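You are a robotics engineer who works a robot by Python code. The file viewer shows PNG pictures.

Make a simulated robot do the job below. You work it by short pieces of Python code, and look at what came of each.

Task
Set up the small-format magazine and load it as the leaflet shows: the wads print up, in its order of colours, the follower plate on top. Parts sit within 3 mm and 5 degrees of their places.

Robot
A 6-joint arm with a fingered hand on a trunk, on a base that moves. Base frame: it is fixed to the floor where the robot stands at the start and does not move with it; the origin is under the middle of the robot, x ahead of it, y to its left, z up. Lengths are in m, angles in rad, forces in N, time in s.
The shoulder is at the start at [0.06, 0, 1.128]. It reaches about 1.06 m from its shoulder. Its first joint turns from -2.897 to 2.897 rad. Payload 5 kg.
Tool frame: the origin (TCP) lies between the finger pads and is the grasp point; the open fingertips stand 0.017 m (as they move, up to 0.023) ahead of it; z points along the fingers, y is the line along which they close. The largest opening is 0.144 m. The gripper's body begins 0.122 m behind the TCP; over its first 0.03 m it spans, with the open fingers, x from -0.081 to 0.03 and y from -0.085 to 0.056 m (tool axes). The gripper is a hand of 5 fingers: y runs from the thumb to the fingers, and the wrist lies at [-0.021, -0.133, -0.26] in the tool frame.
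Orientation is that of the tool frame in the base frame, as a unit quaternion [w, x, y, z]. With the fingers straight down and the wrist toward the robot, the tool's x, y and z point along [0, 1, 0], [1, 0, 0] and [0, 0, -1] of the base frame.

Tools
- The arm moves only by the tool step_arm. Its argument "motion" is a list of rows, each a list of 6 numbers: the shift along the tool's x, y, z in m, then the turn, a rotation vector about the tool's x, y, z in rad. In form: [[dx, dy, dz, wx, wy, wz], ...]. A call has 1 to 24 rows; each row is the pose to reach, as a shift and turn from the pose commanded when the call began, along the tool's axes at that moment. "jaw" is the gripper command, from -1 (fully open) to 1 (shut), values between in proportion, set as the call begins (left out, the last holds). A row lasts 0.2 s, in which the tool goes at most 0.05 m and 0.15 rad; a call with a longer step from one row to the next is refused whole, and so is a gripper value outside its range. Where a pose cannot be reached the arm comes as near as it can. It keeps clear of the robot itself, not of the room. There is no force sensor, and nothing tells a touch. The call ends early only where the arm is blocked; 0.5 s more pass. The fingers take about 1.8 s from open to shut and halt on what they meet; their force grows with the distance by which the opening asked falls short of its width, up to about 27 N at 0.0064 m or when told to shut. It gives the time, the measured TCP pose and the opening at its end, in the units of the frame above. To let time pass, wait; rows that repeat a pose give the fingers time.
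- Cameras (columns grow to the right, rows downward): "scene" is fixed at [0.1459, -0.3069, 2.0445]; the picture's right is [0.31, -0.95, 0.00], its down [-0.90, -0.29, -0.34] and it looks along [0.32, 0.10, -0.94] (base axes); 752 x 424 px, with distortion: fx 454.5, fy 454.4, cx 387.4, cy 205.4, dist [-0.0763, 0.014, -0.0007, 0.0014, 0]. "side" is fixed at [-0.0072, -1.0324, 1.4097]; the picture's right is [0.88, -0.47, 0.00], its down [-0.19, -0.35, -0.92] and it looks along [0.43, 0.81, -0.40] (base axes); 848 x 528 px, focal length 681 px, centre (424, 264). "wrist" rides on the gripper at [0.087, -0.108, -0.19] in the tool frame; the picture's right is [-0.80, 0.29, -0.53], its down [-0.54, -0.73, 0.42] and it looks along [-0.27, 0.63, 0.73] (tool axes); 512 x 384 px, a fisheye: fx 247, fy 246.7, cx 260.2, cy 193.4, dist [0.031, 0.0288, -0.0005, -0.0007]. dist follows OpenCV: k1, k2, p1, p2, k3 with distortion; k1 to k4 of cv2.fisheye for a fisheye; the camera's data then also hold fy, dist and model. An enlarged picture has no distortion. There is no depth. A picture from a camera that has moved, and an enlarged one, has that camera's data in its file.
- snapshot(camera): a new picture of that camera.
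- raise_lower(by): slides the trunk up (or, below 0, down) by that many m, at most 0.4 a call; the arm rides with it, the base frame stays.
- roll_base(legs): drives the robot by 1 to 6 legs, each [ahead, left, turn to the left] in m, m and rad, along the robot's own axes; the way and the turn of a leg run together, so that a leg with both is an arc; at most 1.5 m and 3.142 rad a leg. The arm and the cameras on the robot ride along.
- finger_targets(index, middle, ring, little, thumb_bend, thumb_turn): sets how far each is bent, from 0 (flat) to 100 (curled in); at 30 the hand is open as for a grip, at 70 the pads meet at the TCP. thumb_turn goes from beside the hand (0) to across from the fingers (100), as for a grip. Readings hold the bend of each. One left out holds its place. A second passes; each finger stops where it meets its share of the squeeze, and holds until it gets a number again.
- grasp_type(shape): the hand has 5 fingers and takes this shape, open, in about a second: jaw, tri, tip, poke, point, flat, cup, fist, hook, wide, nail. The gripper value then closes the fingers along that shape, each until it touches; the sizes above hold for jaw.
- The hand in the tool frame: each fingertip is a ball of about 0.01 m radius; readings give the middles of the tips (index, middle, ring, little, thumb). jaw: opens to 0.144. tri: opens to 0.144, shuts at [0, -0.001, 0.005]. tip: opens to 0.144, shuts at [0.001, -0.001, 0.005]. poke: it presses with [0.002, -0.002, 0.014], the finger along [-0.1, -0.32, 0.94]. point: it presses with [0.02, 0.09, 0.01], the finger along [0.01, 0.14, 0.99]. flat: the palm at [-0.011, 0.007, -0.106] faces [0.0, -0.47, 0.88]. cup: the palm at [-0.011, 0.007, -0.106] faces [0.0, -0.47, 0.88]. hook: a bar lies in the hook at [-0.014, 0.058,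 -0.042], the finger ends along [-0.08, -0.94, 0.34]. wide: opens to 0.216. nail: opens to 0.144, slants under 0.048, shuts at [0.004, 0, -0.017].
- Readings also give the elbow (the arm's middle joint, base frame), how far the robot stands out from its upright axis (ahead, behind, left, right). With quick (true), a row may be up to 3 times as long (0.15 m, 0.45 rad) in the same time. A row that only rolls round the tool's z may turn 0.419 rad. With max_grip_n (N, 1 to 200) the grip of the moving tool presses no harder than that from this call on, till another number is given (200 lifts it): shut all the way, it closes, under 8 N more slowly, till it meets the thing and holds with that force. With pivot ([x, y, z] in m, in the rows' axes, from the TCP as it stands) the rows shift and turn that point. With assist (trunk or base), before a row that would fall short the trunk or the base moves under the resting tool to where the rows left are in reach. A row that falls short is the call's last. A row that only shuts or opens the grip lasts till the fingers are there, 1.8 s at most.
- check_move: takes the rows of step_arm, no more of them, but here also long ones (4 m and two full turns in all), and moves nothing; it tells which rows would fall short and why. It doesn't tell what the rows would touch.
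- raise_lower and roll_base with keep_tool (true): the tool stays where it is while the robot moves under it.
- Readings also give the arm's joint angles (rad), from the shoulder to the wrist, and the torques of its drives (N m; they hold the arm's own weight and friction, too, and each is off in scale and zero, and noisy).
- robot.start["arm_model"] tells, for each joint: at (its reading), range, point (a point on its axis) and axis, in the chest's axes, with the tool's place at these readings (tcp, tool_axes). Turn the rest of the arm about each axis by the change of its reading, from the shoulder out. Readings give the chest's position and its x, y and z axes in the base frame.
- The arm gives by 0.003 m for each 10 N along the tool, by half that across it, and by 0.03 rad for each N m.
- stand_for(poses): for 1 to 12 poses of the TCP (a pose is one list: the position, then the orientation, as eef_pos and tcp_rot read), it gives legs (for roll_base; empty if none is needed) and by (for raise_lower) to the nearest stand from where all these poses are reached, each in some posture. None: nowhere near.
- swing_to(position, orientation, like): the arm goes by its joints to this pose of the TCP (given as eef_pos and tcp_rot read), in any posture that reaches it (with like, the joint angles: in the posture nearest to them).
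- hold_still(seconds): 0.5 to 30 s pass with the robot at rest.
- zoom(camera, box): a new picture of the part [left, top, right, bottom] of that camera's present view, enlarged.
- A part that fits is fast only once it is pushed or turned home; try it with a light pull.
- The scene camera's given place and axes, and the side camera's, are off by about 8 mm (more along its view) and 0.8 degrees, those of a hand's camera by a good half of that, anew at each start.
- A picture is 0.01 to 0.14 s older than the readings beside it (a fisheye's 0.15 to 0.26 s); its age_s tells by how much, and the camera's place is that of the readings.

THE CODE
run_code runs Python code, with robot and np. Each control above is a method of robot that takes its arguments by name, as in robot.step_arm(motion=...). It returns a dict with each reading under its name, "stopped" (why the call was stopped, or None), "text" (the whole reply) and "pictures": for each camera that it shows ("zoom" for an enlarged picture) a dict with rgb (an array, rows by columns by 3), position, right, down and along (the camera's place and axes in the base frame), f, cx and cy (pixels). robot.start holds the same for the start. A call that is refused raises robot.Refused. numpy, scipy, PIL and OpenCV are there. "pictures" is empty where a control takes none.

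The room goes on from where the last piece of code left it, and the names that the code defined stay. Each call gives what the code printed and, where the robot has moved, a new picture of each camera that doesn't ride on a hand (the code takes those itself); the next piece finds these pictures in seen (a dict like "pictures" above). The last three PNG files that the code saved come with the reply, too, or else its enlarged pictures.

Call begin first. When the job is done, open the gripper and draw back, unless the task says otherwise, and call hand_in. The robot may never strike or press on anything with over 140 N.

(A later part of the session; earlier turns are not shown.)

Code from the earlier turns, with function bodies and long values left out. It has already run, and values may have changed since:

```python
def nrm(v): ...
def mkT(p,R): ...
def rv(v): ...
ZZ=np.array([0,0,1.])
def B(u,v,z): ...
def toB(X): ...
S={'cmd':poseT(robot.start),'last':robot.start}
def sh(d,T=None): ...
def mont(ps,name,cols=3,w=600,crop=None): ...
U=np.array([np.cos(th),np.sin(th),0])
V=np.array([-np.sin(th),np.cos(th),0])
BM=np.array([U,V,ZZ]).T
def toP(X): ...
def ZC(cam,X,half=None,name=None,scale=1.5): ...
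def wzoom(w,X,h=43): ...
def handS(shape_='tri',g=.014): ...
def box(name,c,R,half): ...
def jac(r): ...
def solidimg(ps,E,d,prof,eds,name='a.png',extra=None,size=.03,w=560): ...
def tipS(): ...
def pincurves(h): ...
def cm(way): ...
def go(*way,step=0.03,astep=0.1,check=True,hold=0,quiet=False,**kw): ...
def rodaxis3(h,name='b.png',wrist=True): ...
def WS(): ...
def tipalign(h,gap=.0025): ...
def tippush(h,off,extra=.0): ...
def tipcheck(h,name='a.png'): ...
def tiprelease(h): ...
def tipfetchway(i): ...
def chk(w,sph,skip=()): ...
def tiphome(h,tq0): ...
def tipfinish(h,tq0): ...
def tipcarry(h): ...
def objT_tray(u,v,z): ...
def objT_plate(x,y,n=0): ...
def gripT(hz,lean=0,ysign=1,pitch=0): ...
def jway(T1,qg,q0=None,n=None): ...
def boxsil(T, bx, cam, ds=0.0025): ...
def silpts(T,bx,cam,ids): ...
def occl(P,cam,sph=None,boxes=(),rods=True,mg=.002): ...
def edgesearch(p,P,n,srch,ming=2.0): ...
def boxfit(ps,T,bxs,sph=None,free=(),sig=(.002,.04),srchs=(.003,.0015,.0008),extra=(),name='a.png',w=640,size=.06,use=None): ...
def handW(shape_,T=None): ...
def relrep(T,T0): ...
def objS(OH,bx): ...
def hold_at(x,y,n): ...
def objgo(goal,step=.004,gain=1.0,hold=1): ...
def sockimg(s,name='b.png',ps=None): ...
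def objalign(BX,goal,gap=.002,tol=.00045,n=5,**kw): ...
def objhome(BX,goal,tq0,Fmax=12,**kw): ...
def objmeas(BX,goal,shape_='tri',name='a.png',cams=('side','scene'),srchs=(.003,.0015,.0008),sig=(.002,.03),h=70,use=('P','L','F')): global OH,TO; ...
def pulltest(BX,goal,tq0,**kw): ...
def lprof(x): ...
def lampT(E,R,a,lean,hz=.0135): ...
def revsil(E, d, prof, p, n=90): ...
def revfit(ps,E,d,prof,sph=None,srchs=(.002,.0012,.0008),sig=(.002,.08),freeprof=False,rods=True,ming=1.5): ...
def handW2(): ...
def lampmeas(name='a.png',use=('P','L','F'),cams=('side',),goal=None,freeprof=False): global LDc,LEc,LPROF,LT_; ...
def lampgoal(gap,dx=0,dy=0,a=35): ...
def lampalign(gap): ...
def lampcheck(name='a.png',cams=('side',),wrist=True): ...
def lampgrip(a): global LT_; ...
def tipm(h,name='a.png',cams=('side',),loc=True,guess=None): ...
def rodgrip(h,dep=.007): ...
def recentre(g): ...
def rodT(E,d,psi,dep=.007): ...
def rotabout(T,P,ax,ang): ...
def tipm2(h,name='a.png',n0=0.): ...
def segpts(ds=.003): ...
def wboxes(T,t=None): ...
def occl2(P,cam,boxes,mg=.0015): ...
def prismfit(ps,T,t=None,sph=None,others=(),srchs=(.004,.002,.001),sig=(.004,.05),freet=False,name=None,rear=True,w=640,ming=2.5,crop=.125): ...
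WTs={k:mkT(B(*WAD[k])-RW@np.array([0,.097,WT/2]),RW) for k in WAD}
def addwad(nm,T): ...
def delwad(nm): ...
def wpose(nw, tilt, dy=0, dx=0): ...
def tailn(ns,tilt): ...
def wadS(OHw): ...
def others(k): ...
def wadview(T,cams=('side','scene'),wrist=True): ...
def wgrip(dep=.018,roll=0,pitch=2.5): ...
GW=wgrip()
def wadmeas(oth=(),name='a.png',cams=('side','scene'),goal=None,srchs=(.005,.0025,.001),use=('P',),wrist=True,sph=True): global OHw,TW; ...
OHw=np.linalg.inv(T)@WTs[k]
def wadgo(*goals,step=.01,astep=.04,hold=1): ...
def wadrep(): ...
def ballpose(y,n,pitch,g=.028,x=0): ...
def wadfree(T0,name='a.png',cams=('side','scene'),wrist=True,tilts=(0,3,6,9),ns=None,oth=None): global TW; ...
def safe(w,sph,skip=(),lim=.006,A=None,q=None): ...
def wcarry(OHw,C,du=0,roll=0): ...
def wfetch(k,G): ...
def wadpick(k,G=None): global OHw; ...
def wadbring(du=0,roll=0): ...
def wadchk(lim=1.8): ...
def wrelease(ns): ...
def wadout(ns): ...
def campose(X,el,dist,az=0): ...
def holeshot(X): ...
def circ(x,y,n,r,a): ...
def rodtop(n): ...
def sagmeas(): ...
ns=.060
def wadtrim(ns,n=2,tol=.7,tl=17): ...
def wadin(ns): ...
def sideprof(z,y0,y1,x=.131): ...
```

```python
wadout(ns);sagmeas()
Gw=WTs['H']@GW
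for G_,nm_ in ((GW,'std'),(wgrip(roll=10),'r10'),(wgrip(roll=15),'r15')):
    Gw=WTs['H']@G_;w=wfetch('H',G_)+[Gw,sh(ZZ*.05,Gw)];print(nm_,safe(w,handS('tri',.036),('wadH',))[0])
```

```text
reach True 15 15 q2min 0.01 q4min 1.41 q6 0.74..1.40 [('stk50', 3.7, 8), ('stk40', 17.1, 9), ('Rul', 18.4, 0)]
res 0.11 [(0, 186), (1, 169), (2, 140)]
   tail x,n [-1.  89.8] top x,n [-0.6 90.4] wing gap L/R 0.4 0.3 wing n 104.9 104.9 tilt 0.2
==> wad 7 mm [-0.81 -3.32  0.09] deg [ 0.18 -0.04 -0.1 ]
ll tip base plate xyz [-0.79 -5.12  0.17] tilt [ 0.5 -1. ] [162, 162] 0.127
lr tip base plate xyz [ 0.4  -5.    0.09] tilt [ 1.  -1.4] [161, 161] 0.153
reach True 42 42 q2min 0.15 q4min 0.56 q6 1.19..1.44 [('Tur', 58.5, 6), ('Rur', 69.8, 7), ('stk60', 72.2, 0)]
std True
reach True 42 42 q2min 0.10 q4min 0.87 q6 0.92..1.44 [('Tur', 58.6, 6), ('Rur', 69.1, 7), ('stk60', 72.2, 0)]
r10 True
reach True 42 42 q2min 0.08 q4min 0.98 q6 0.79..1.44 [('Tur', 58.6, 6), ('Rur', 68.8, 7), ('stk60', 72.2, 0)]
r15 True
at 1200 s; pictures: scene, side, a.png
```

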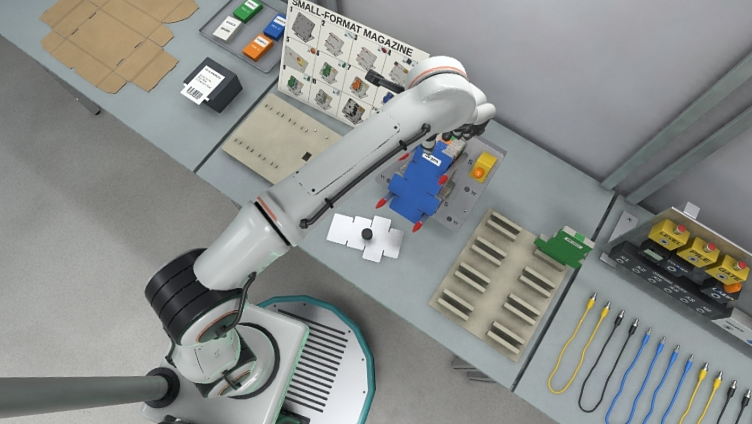

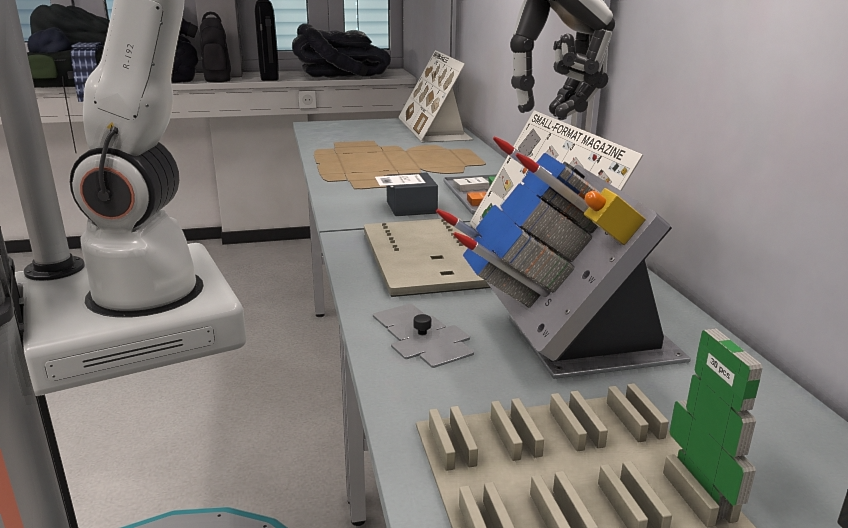

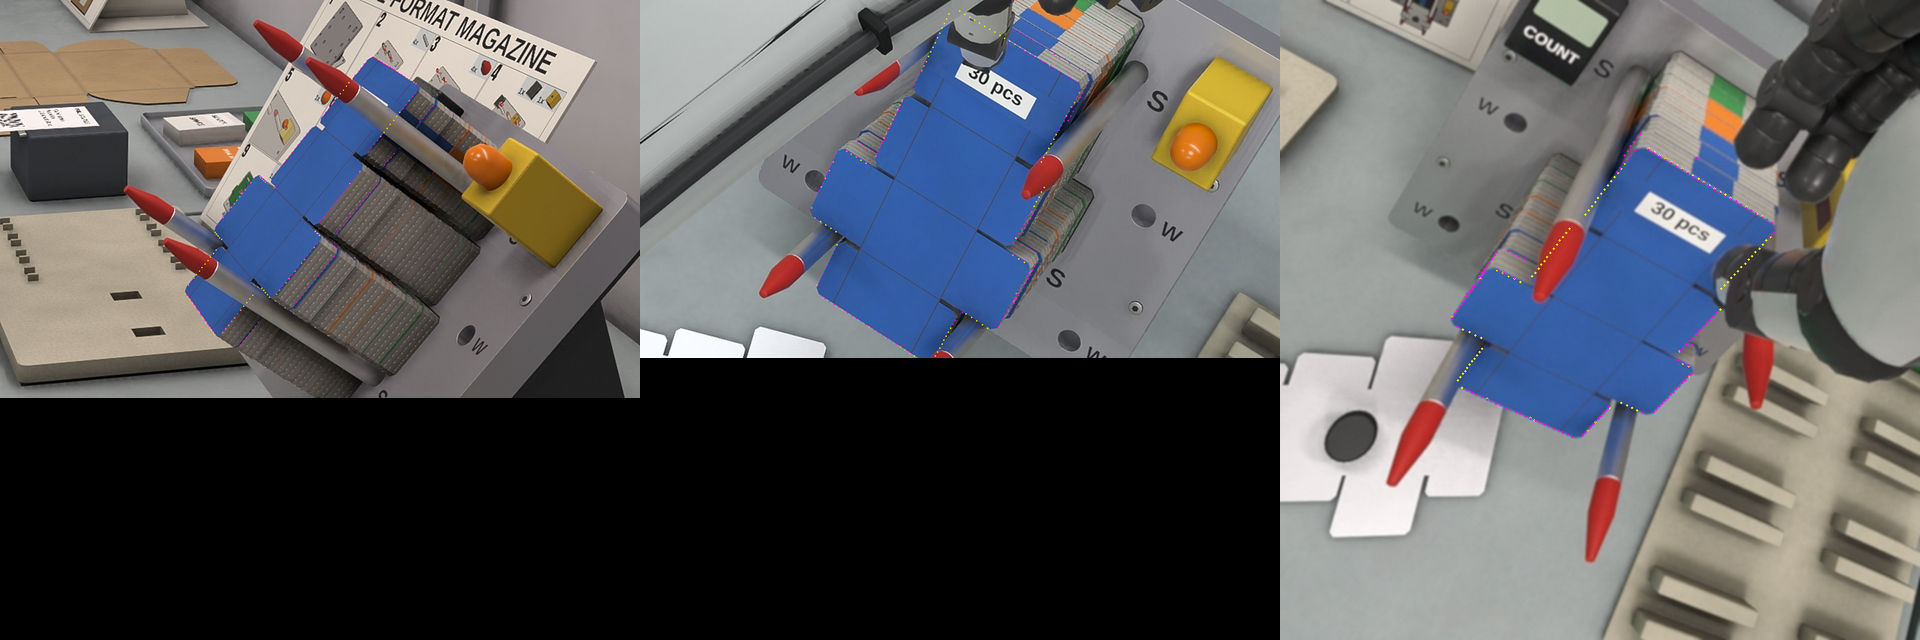

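```python
box('rack',B(.5875,-.40,.87),BM if False else np.c_[U,V,ZZ],(.17,.15,.02)) if False else None
for G_,nm_ in ((GW,'std'),(wgrip(roll=5),'r5')):
    Gw=WTs['H']@G_;w=wfetch('H',G_)+[Gw,sh(ZZ*.052,Gw)];ok,q_=safe(w,handS('tri',.036),('wadH',))
    OH_=np.linalg.inv(G_)
    for du,roll in ((-.12,0),(-.15,0),(-.12,5)):
        print(nm_,du,roll,safe(wcarry(OH_,w[-1],du,roll),np.r_[handS('tri',.015),wadS(OH_)],('table','wadH'),A=w[-1],q=q_)[0])
```

```text
reach True 42 42 q2min 0.15 q4min 0.55 q6 1.19..1.44 [('Tur', 58.5, 6), ('Rur', 69.8, 7), ('stk60', 72.2, 0)]
reach True 46 46 q2min -0.32 q4min 0.58 q6 1.24..1.67 [('Tlr', 15.5, 45), ('Tll', 15.5, 45), ('Rlr', 36.9, 45)]
std -0.12 0 True
reach True 47 47 q2min -0.32 q4min 0.59 q6 1.24..1.63 [('Tlr', 15.5, 46), ('Tll', 15.5, 46), ('Rlr', 36.9, 46)]
std -0.15 0 True
reach True 46 46 q2min -0.32 q4min 0.60 q6 1.24..1.52 [('Tlr', 15.5, 45), ('Tll', 15.5, 45), ('Rlr', 36.9, 45)]
std -0.12 5 True
reach True 42 42 q2min 0.13 q4min 0.73 q6 1.05..1.44 [('Tur', 58.6, 6), ('Rur', 69.4, 7), ('stk60', 72.2, 0)]
reach True 46 46 q2min -0.34 q4min 0.75 q6 1.20..1.52 [('Tlr', 15.5, 45), ('Tll', 15.5, 45), ('Rlr', 36.9, 45)]
r5 -0.12 0 True
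reach True 47 47 q2min -0.34 q4min 0.76 q6 1.19..1.49 [('Tlr', 15.5, 46), ('Tll', 15.5, 46), ('Rlr', 36.9, 46)]
r5 -0.15 0 True
reach True 46 46 q2min -0.34 q4min 0.76 q6 1.19..1.38 [('Tlr', 15.5, 45), ('Tll', 15.5, 45), ('Rlr', 36.9, 45)]
r5 -0.12 5 True
at 1200 s; pictures: none, as the robot has not moved
```

```python
wadpick('H',wgrip(roll=5))
print(safe(wcarry(OHw,S['cmd'],-.12,0),np.r_[handS('tri',.015),wadS(OHw)],('table',))[0])
```

```text
reach True 38 38 q2min 0.13 q4min 0.76 q6 1.05..1.44 [('Tur', 58.6, 6), ('Rur', 69.4, 7), ('stk60', 72.2, 0)]
wloc n=0 res=nan true B [ 0.7145 -0.4724  1.0833] true-cmd mm [-1.6  0.9  2.4] deg [-0.06  0.18 -0.1 ]
in rack mm [0.23 0.29 0.12] deg [ 0.1   0.01 -0.08] 0.11 [(0, 184), (1, 134)]
wad change mm [ 1.32 -0.47 -1.69] deg [-0.43 -0.83 -0.02] res 0.10 [(0, 197), (1, 146)] | pinch at [-0.9 78.5  9. ] rot vs plan [-0.4 -0.7 -5.2] 0.0104
   to goal mm [-0.28 12.28 -0.65] deg [-0.41 -0.79 -0.02]
wad change mm [-0.68 -0.15  0.87] deg [-0.12  0.03 -0.16] res 0.13 [(0, 198), (1, 157)] | pinch at [-0.5 78.6  8.3] rot vs plan [-0.5 -0.6 -5.3] 0.0104
   to goal mm [-0.37 52.13 -1.01] deg [-0.61 -0.84 -0.22]
reach True 46 46 q2min -0.35 q4min 0.76 q6 1.19..1.52 [('Tlr', 15.5, 45), ('Tll', 15.5, 45), ('Rlr', 36.9, 45)]
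True
at 1215 s; pictures: scene, side, b.png
```

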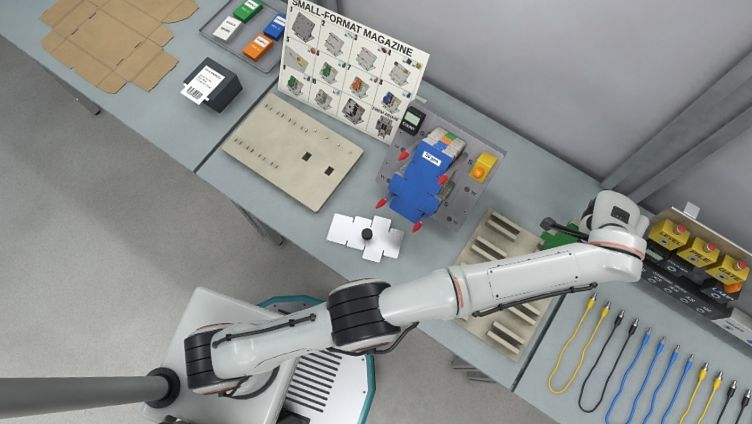

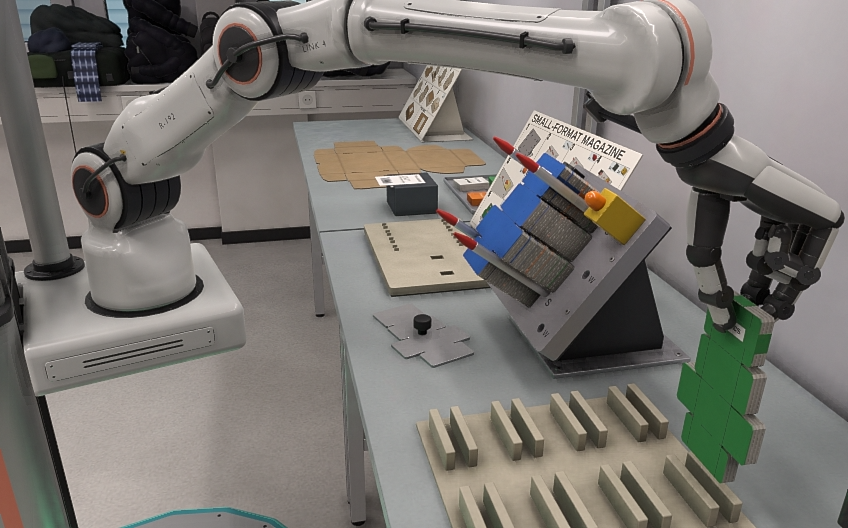

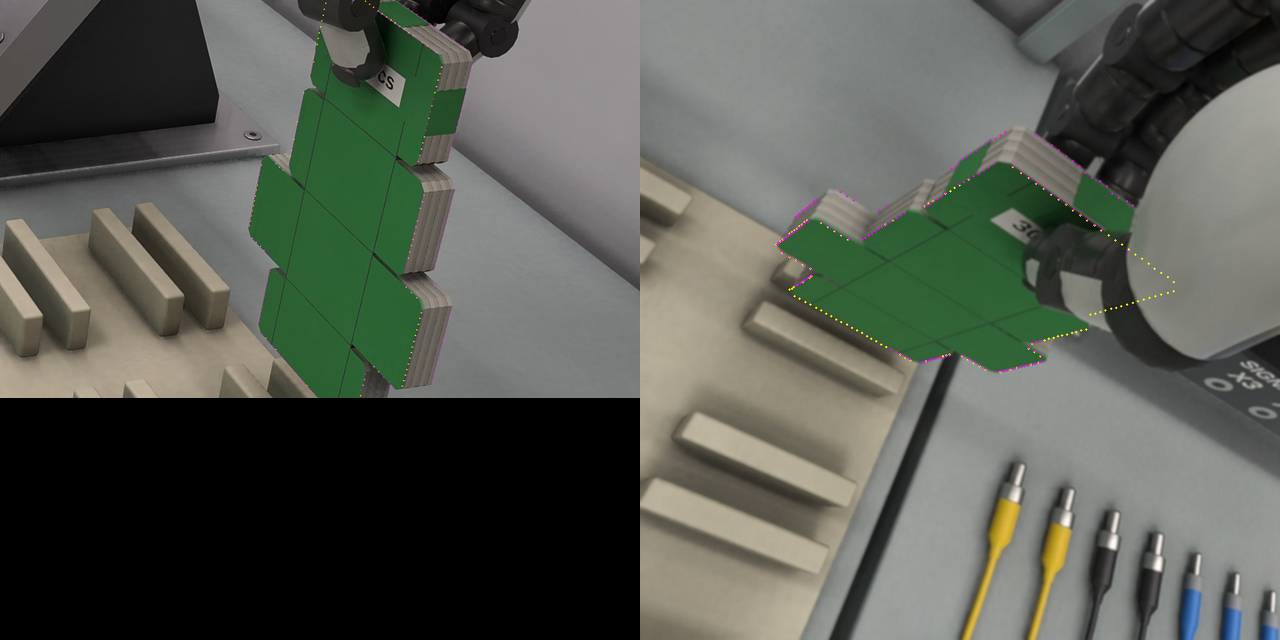

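```python
wadbring(-.12,0);ns=.105
def wstep(T_,step=.005,name=None,astep=.02):
    wadgo(T_,step=step,astep=astep);wadmeas(others(None),name,srchs=(.004,.002,.001));wadrep()
    P=lambda x,y,z:toP(TW[:3,3]+TW[:3,:3]@np.array([x,y,z]))*1000
    if abs(P(0,-.1033,0)[0])>1.3 or abs(P(0,.097,0)[0])>1.8:
        wadgo(T_,step=.0015,astep=.015);wadmeas(others(None),name,srchs=(.003,.0015,.001));wadrep()
    wadchk()
wstep(wpose(.187,22,.005),.008);wstep(wpose(.163,21,.004));wstep(wpose(tailn(ns,20)+.008,20,.003),name='b.png')
```

```text
reach True 46 46 q2min -0.35 q4min 0.76 q6 1.19..1.52 [('Tlr', 15.5, 45), ('Tll', 15.5, 45), ('Rlr', 36.9, 45)]
wad change mm [ 0.37  0.42 -1.99] deg [ 0.65  1.   -0.17] res 0.11 [(0, 221), (1, 214), (2, 189)] | pinch at [-1.3 78.3  9.4] rot vs plan [ 0.2  0.3 -5.5] 0.0105
   tail x,n [ -1.2 181.4] top x,n [ -0.8 258.9] wing gap L/R 6.0 6.3 wing n 212.6 211.2 tilt 22.8
wad change mm [0.04 0.03 0.01] deg [0.12 0.03 0.03] res 0.11 [(0, 199), (1, 205), (2, 170)] | pinch at [-1.3 78.3  9.2] rot vs plan [ 0.4  0.3 -5.5] 0.0105
   tail x,n [  1.  155.6] top x,n [  0.8 231.4] wing gap L/R 5.3 5.5 wing n 186.0 185.7 tilt 22.2
wad change mm [-0.96 -0.24  2.07] deg [-0.09 -0.23 -0.38] res 0.18 [(0, 217), (1, 201), (2, 111)] | pinch at [-0.8 78.5  7.2] rot vs plan [ 0.3  0.1 -5.9] 0.0104
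   tail x,n [ -1.8 134.6] top x,n [ -0.9 205.3] wing gap L/R 4.4 3.8 wing n 163.6 164.0 tilt 20.7
wad change mm [ 0.71  0.29 -2.16] deg [0.36 0.14 0.39] res 0.11 [(0, 209), (1, 190), (2, 164)] | pinch at [-1.  78.3  8.9] rot vs plan [ 0.6  0.2 -5.5] 0.0104
   tail x,n [  0.1 134.1] top x,n [ -0.2 205.9] wing gap L/R 4.1 4.4 wing n 163.7 163.3 tilt 21.0
wad change mm [-0.1  -0.23 -0.25] deg [-0.02 -0.18  0.24] res 0.11 [(0, 197), (1, 190), (2, 167)] | pinch at [-0.5 78.5  9.2] rot vs plan [ 0.6  0.1 -5.2] 0.0101
   tail x,n [  0.2 110.7] top x,n [ -1.1 180.8] wing gap L/R 2.6 2.9 wing n 139.3 140.3 tilt 20.5
at 1233 s; pictures: scene, side, a.png, b.png
```

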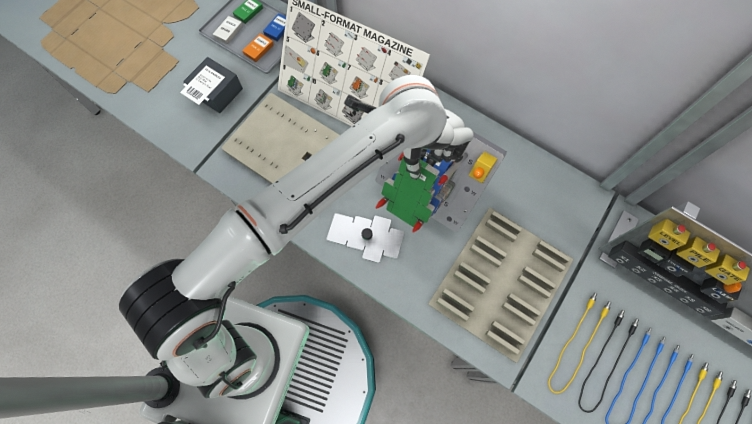

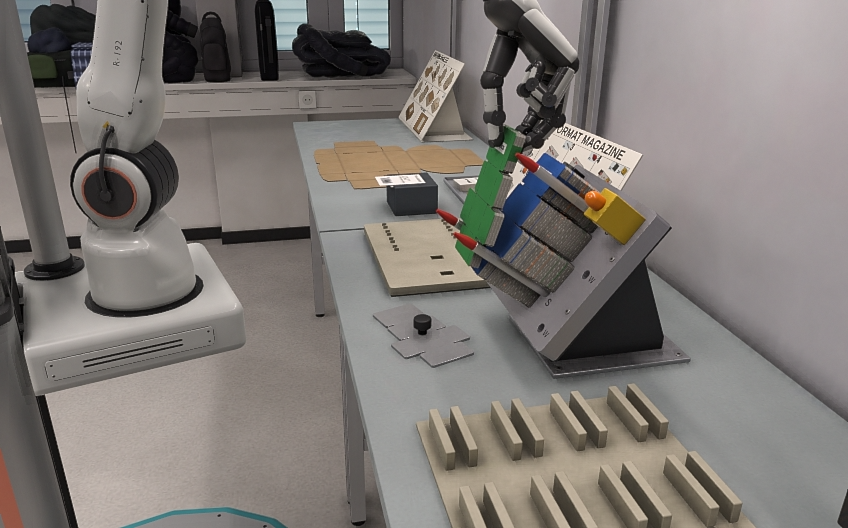

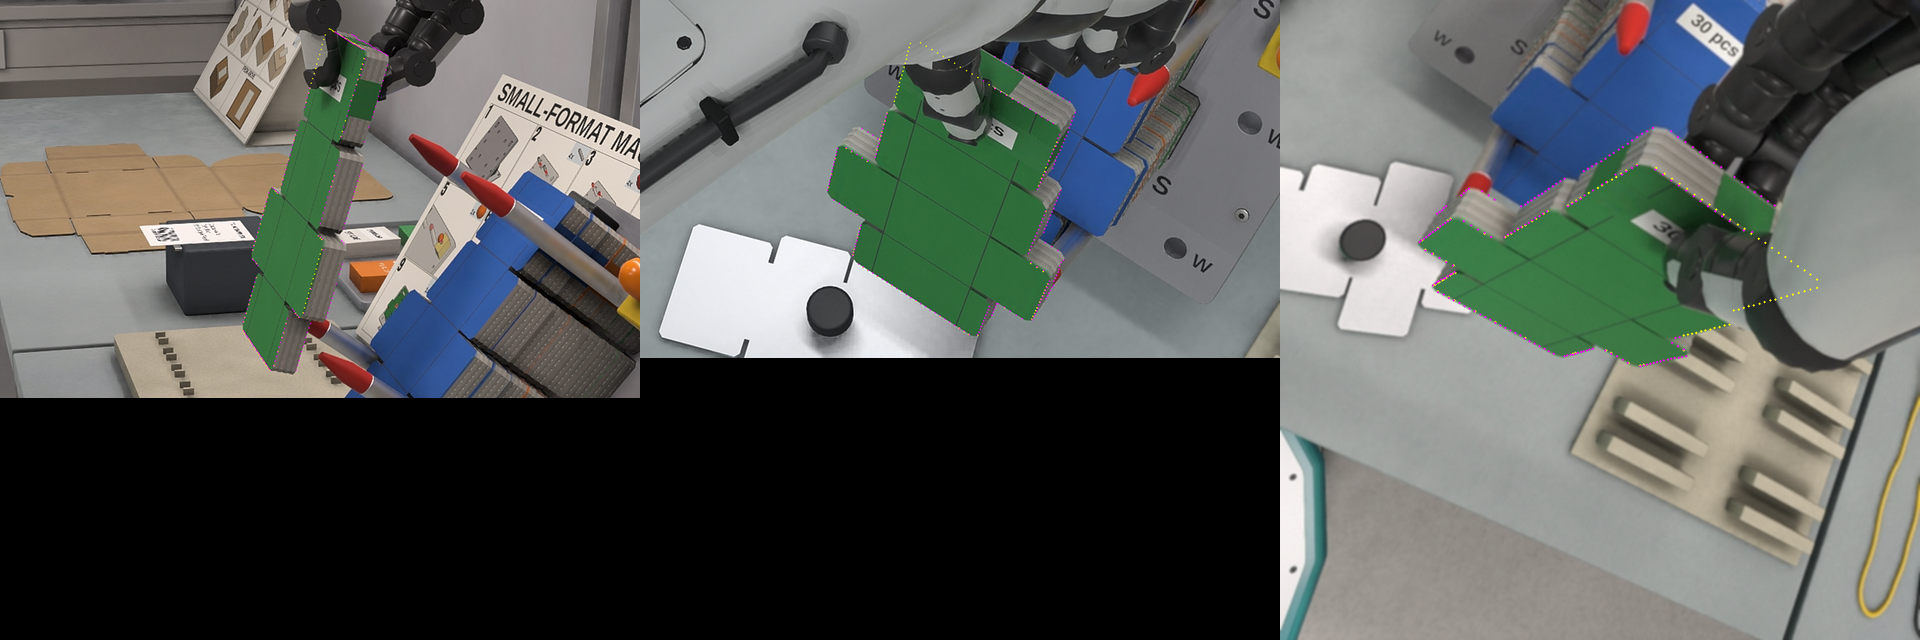

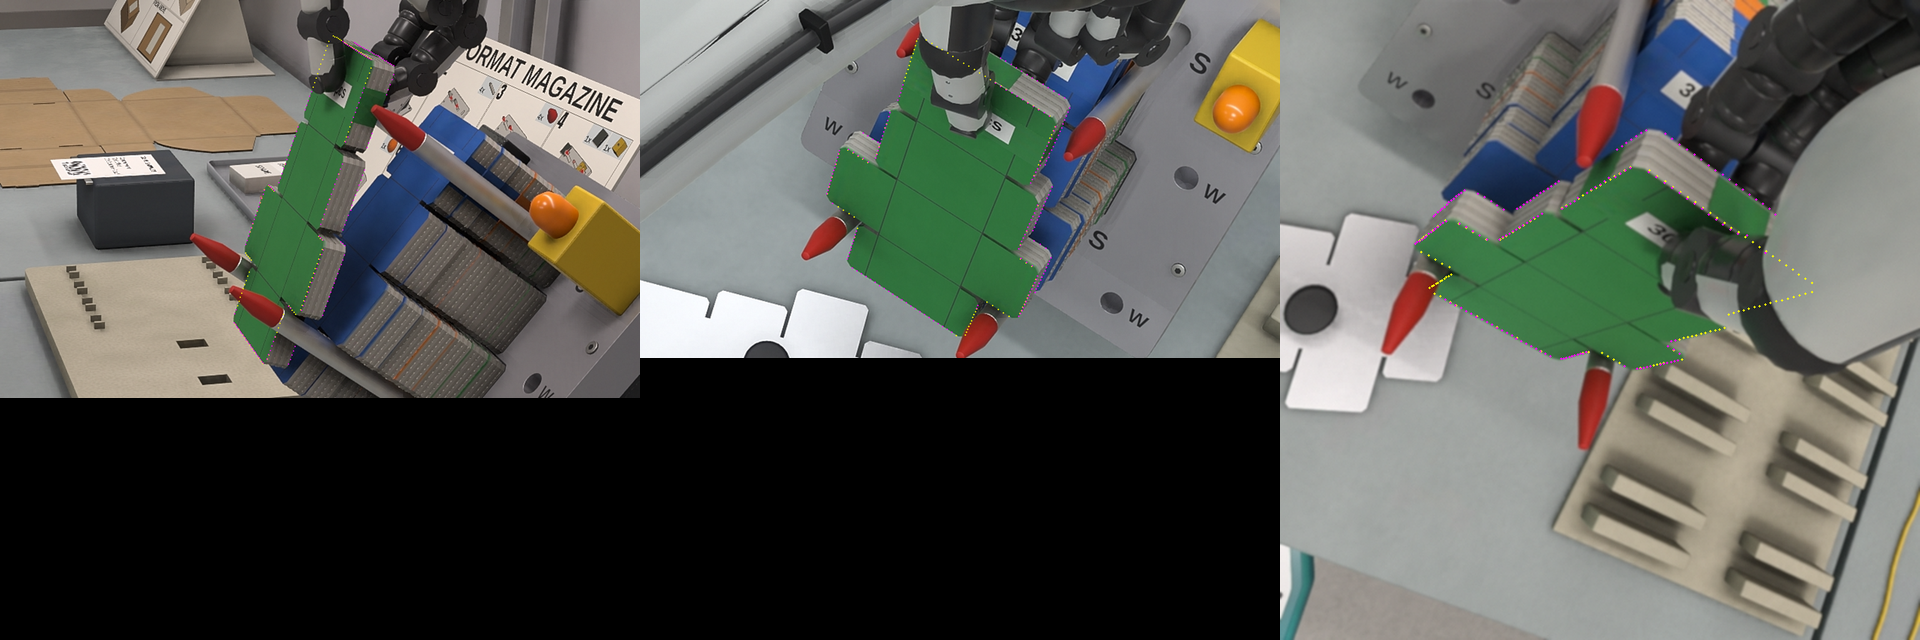

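```python
wadgo(wpose(tailn(ns,17)+.002,17,.0008,.0),step=.003,astep=.02);wadmeas(others(None),'b.png',srchs=(.003,.0015,.001));wadrep();wadtrim(ns,3,.5)
wrelease0=wrelease
def wrelease(ns):
    xs=S['cmd'][:3,0];out=[]
    for T_ in wrelease0(ns):
        R=T_[:3,:3];a=-np.arctan2(xs@R[:,2],xs@R[:,0]);R2=R@rv(np.array([0,a,0]));b=np.array([0,.024,.006]);out.append(mkT(T_[:3,3]+R@b-R2@b,R2))
    return out
w=wrelease(ns);print([relrep(t,S['cmd']) for t in w[:2]]);print(safe(w+[ballpose(.15,max(.13,ns+.06),10)],handS('tri',.03),lim=.002)[0])
```

```text
wad change mm [-0.1  -0.01 -0.11] deg [ 0.23 -0.13  0.05] res 0.11 [(0, 197), (1, 181), (2, 156)] | pinch at [-0.4 78.6  9. ] rot vs plan [ 0.8 -0.1 -5.2] 0.0101
   tail x,n [  1.1 106.3] top x,n [  0.4 165.5] wing gap L/R 1.2 1.5 wing n 133.4 133.4 tilt 17.2
wad change mm [-0.01  0.21  0.04] deg [0.01 0.01 0.03] res 0.10 [(0, 199), (1, 184), (2, 156)] | pinch at [-0.3 78.4  8.9] rot vs plan [ 0.8 -0.1 -5.2] 0.0101
   tail x,n [ -0.8 106.9] top x,n [ -0.  165.3] wing gap L/R 0.4 0.2 wing n 134.0 133.6 tilt 17.0
wad change mm [ 0.01  0.01 -0.  ] deg [-0.    0.    0.01] res 0.10 [(0, 198), (1, 185), (2, 156)] | pinch at [-0.3 78.3  8.9] rot vs plan [ 0.8 -0.1 -5.1] 0.0101
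   tail x,n [ -0.8 106.9] top x,n [ -0.  165.3] wing gap L/R 0.4 0.1 wing n 134.0 133.6 tilt 17.0
wad change mm [ 0.02 -0.2   0.02] deg [ 0.05  0.01 -0.04] res 0.11 [(0, 199), (1, 183), (2, 154)] | pinch at [-0.4 78.6  8.8] rot vs plan [ 0.9 -0.1 -5.2] 0.0101
   tail x,n [  1.1 106. ] top x,n [  0.2 164.1] wing gap L/R 0.6 0.8 wing n 132.4 133.4 tilt 16.8
['mm [1.74 5.33 5.36] deg [-10.33   0.08   0.87]', 'mm [ 1.87 19.47  6.78] deg [-22.28   0.38   1.94]']
reach True 19 19 q2min -0.05 q4min 1.36 q6 0.71..1.38 [('stk60', 2.6, 8), ('stk50', 16.3, 9), ('Rur', 19.7, 0)]
True
at 1238 s; pictures: scene, side, b.png
```

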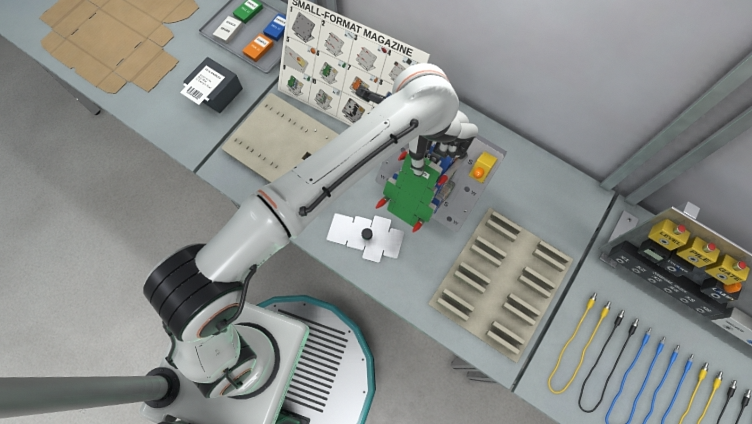

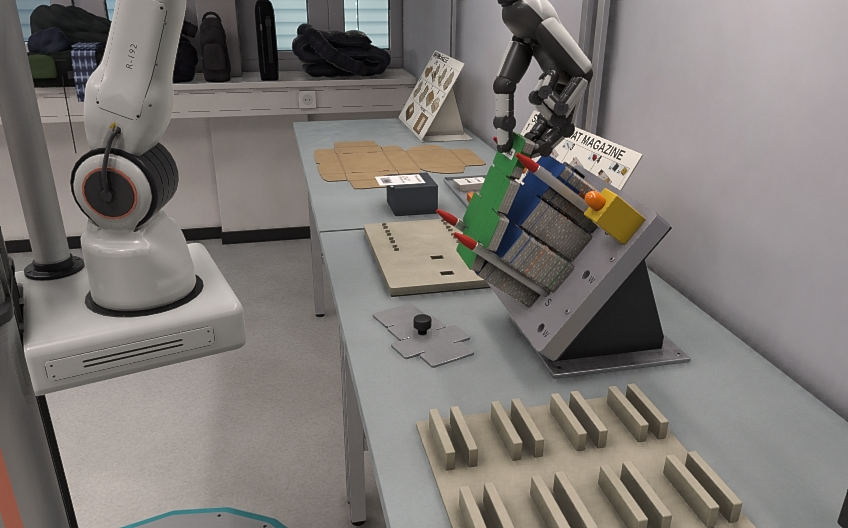

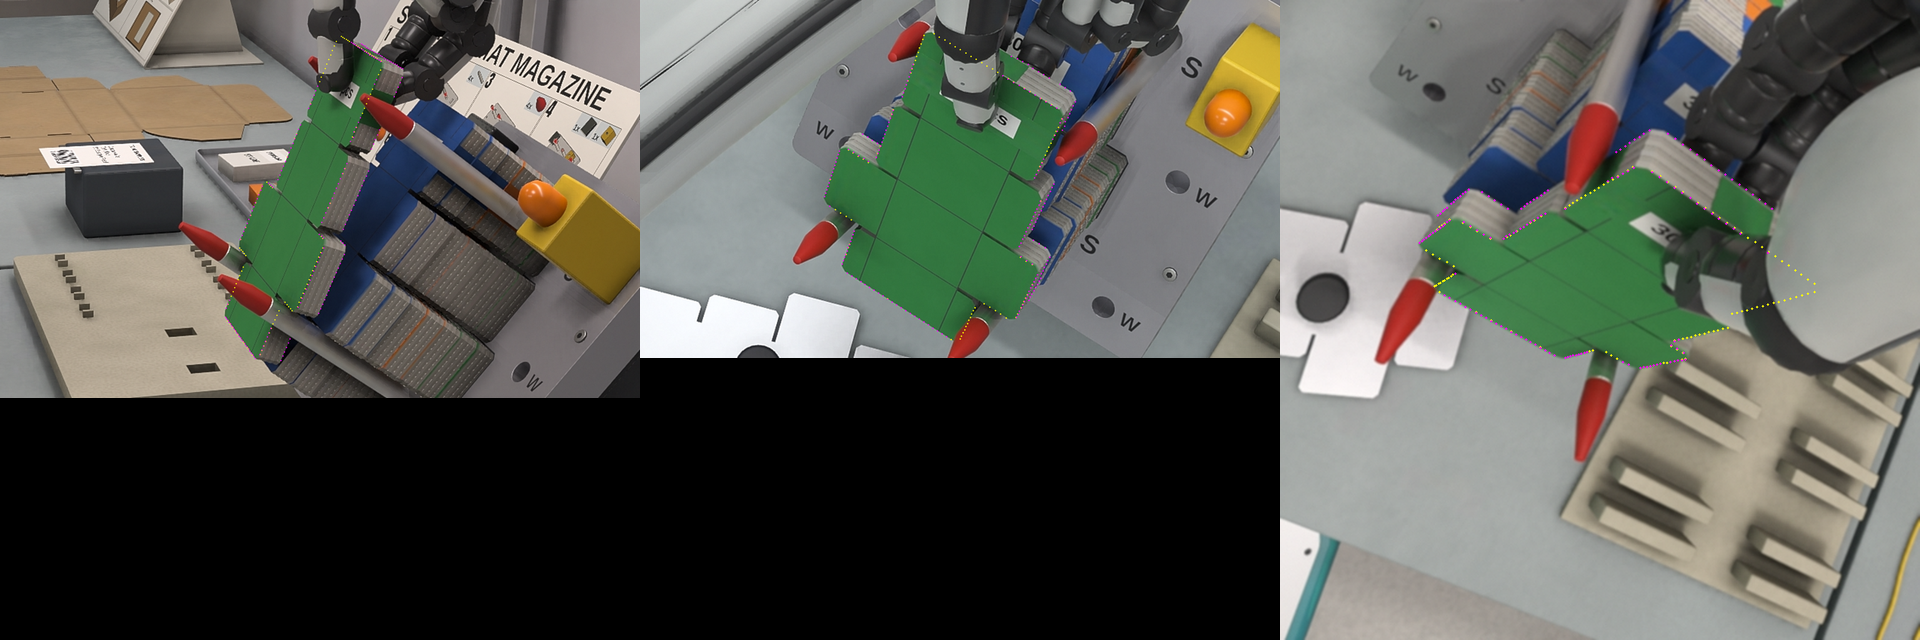

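```python
wadout(ns);sagmeas()
```

```text
reach True 15 15 q2min -0.05 q4min 1.51 q6 0.71..1.31 [('stk60', 2.6, 8), ('stk50', 16.3, 9), ('Rur', 19.7, 0)]
res 0.12 [(0, 190), (1, 170), (2, 146)]
   tail x,n [  0.6 104.7] top x,n [  1.  105.2] wing gap L/R 0.5 0.3 wing n 119.7 119.8 tilt 0.2
==> wad 8 mm [ 0.79 -3.88 -0.05] deg [ 0.16 -0.07 -0.11]
ll tip base plate xyz [-0.81 -5.13  0.23] tilt [ 0.8 -1.2] [161, 160] 0.105
lr tip base plate xyz [ 0.17 -5.18  0.07] tilt [ 1.1 -1.1] [160, 161] 0.16
at 1247 s; pictures: scene, side, a.png
```

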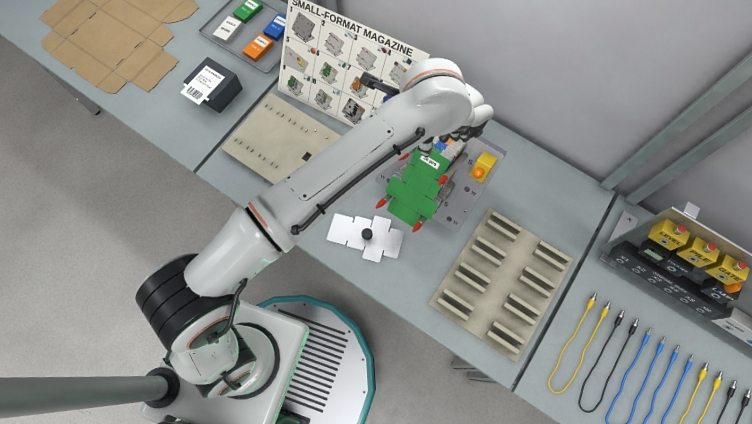

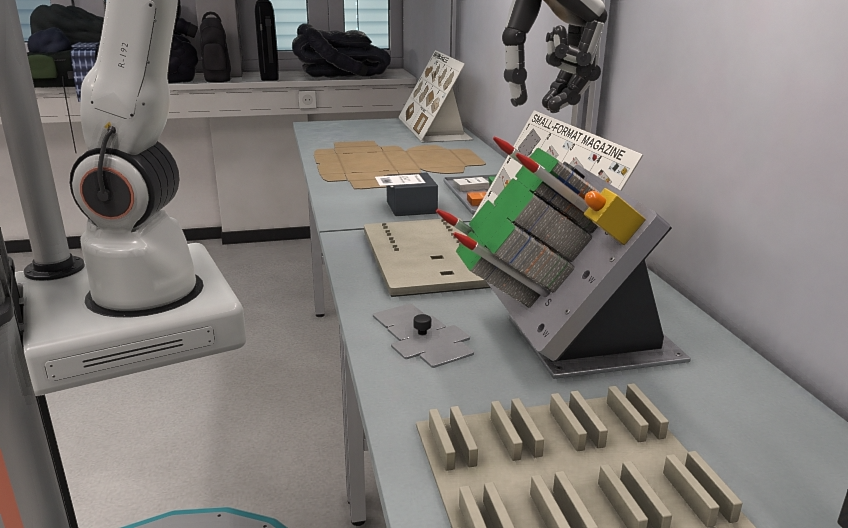

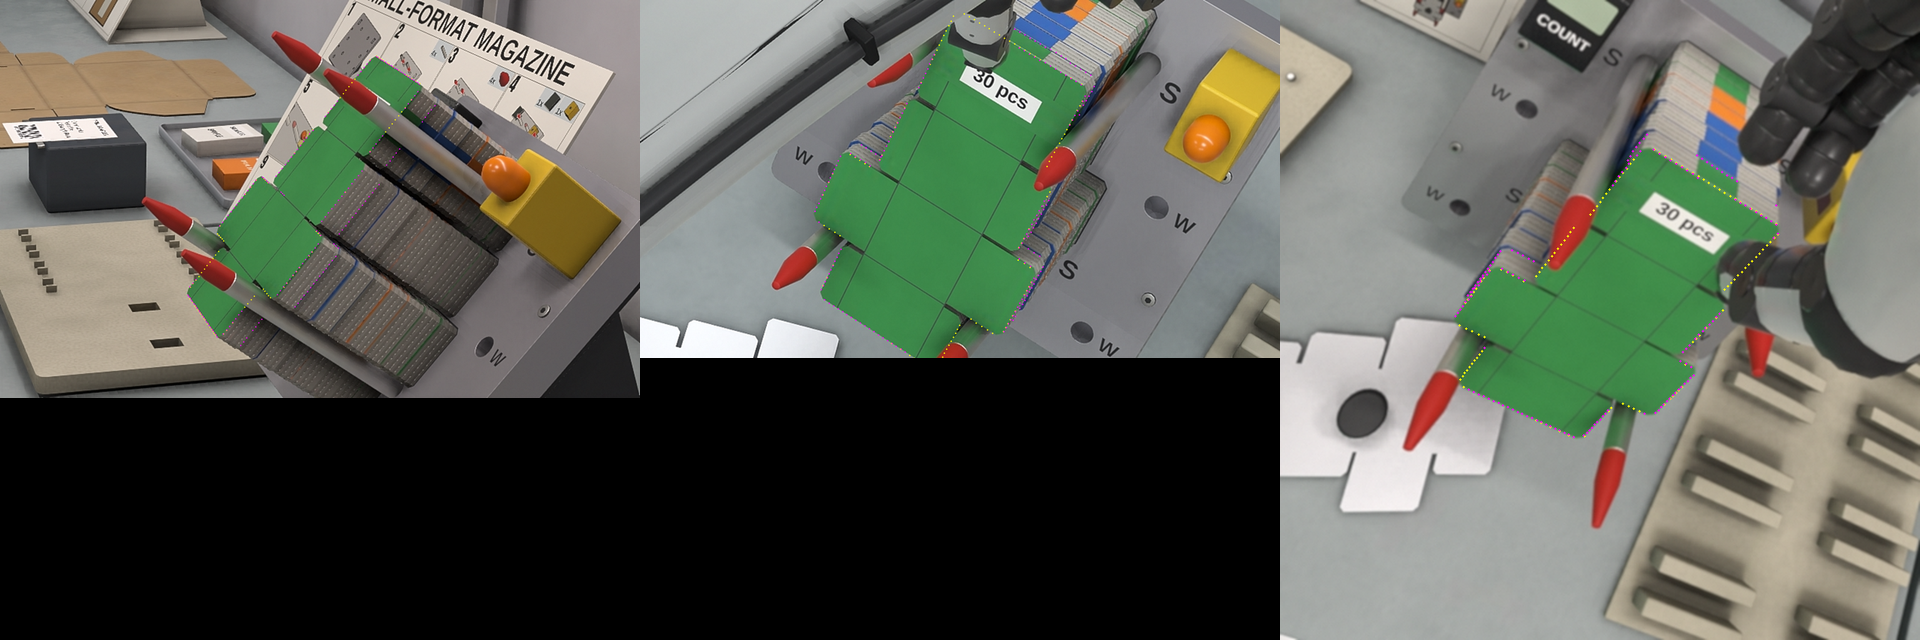

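```python
FT_=.003
yv=nrm(-.325*U+.946*V);TF0=mkT(B(.4842,-.0237,.8503),np.c_[np.cross(yv,ZZ),yv,ZZ])
ps=[ZC('side',TF0[:3,3],half=85),ZC('scene',TF0[:3,3],half=63),wzoom(S['w'],TF0[:3,3],70)]
TF,t,res,cnt=prismfit(ps,TF0,t=FT_,srchs=(.003,.0015,.0008),name='a.png',freet=True,w=760)
print(relrep(TF,TF0),t,res,cnt,toB(TF[:3,3]))
Kc=B(.4874,-.0315,.87)
z=ZC('side',Kc,half=30);z2=ZC('scene',Kc,half=25)
mont([z,z2],'b.png',2,800)
```

```text
mm [0.41 0.22 2.74] deg [ 0.03  0.09 -0.07] -4.8939433820891984e-05 0.06845795862276867 [(0, 185), (1, 238), (2, 189)] [ 0.4845 -0.0234  0.853 ]
at 1247 s; pictures: b.png
```

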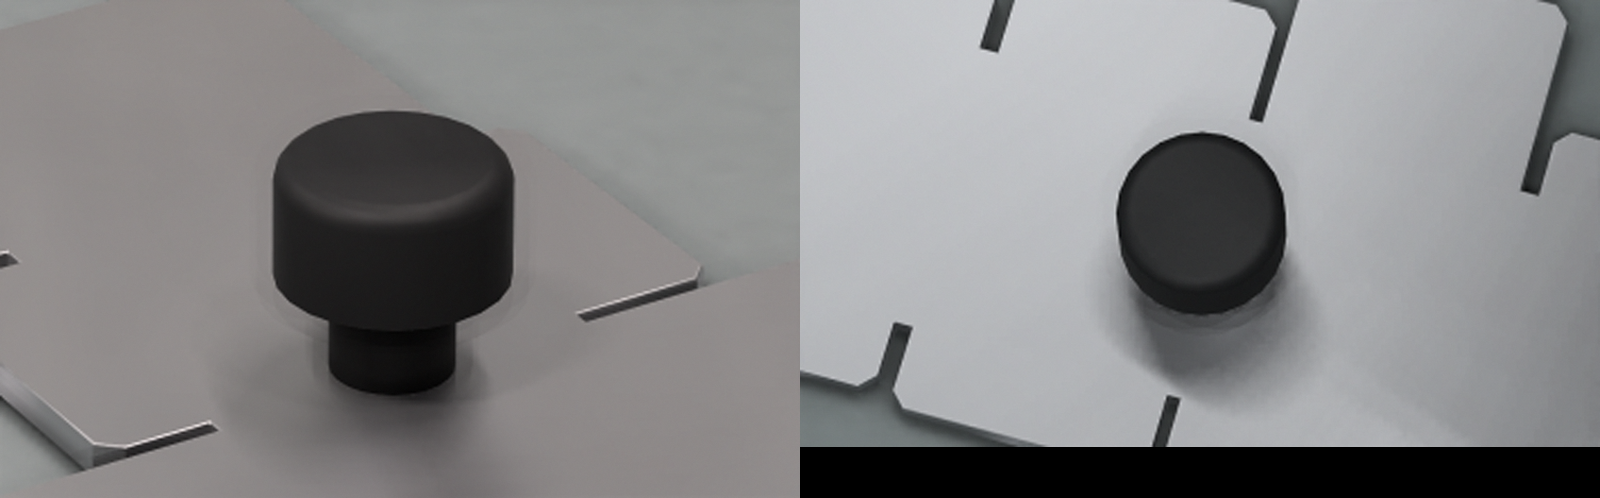

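```python
TF=sh(-ZZ*FT_,TF)
KPROF=[(0,.0125),(.001,.013),(.012,.013),(.014,.011)]
ps=[ZC('side',Kc,half=35),ZC('scene',Kc,half=35),wzoom(S['w'],Kc,43)]
E,d,pr,eds,res=revfit(ps,B(.4874,-.0315,.868),ZZ,KPROF,None,srchs=(.003,.0015,.0008),sig=(.003,.005),freeprof=True,rods=False)
print(toB(E),(TF[:3,:3].T@(E-TF[:3,3])*1000).round(2),np.round(pr,4),res);solidimg(ps,E,d,pr,eds,'a.png')
```

```text
[ 0.4872 -0.0314  0.8662] [-0.1  -8.47 16.21] [[0.     0.0147]
 [0.0122 0.0147]
 [0.0151 0.0144]
 [0.014  0.011 ]] 0.05230250760693018
at 1247 s; pictures: a.png
```

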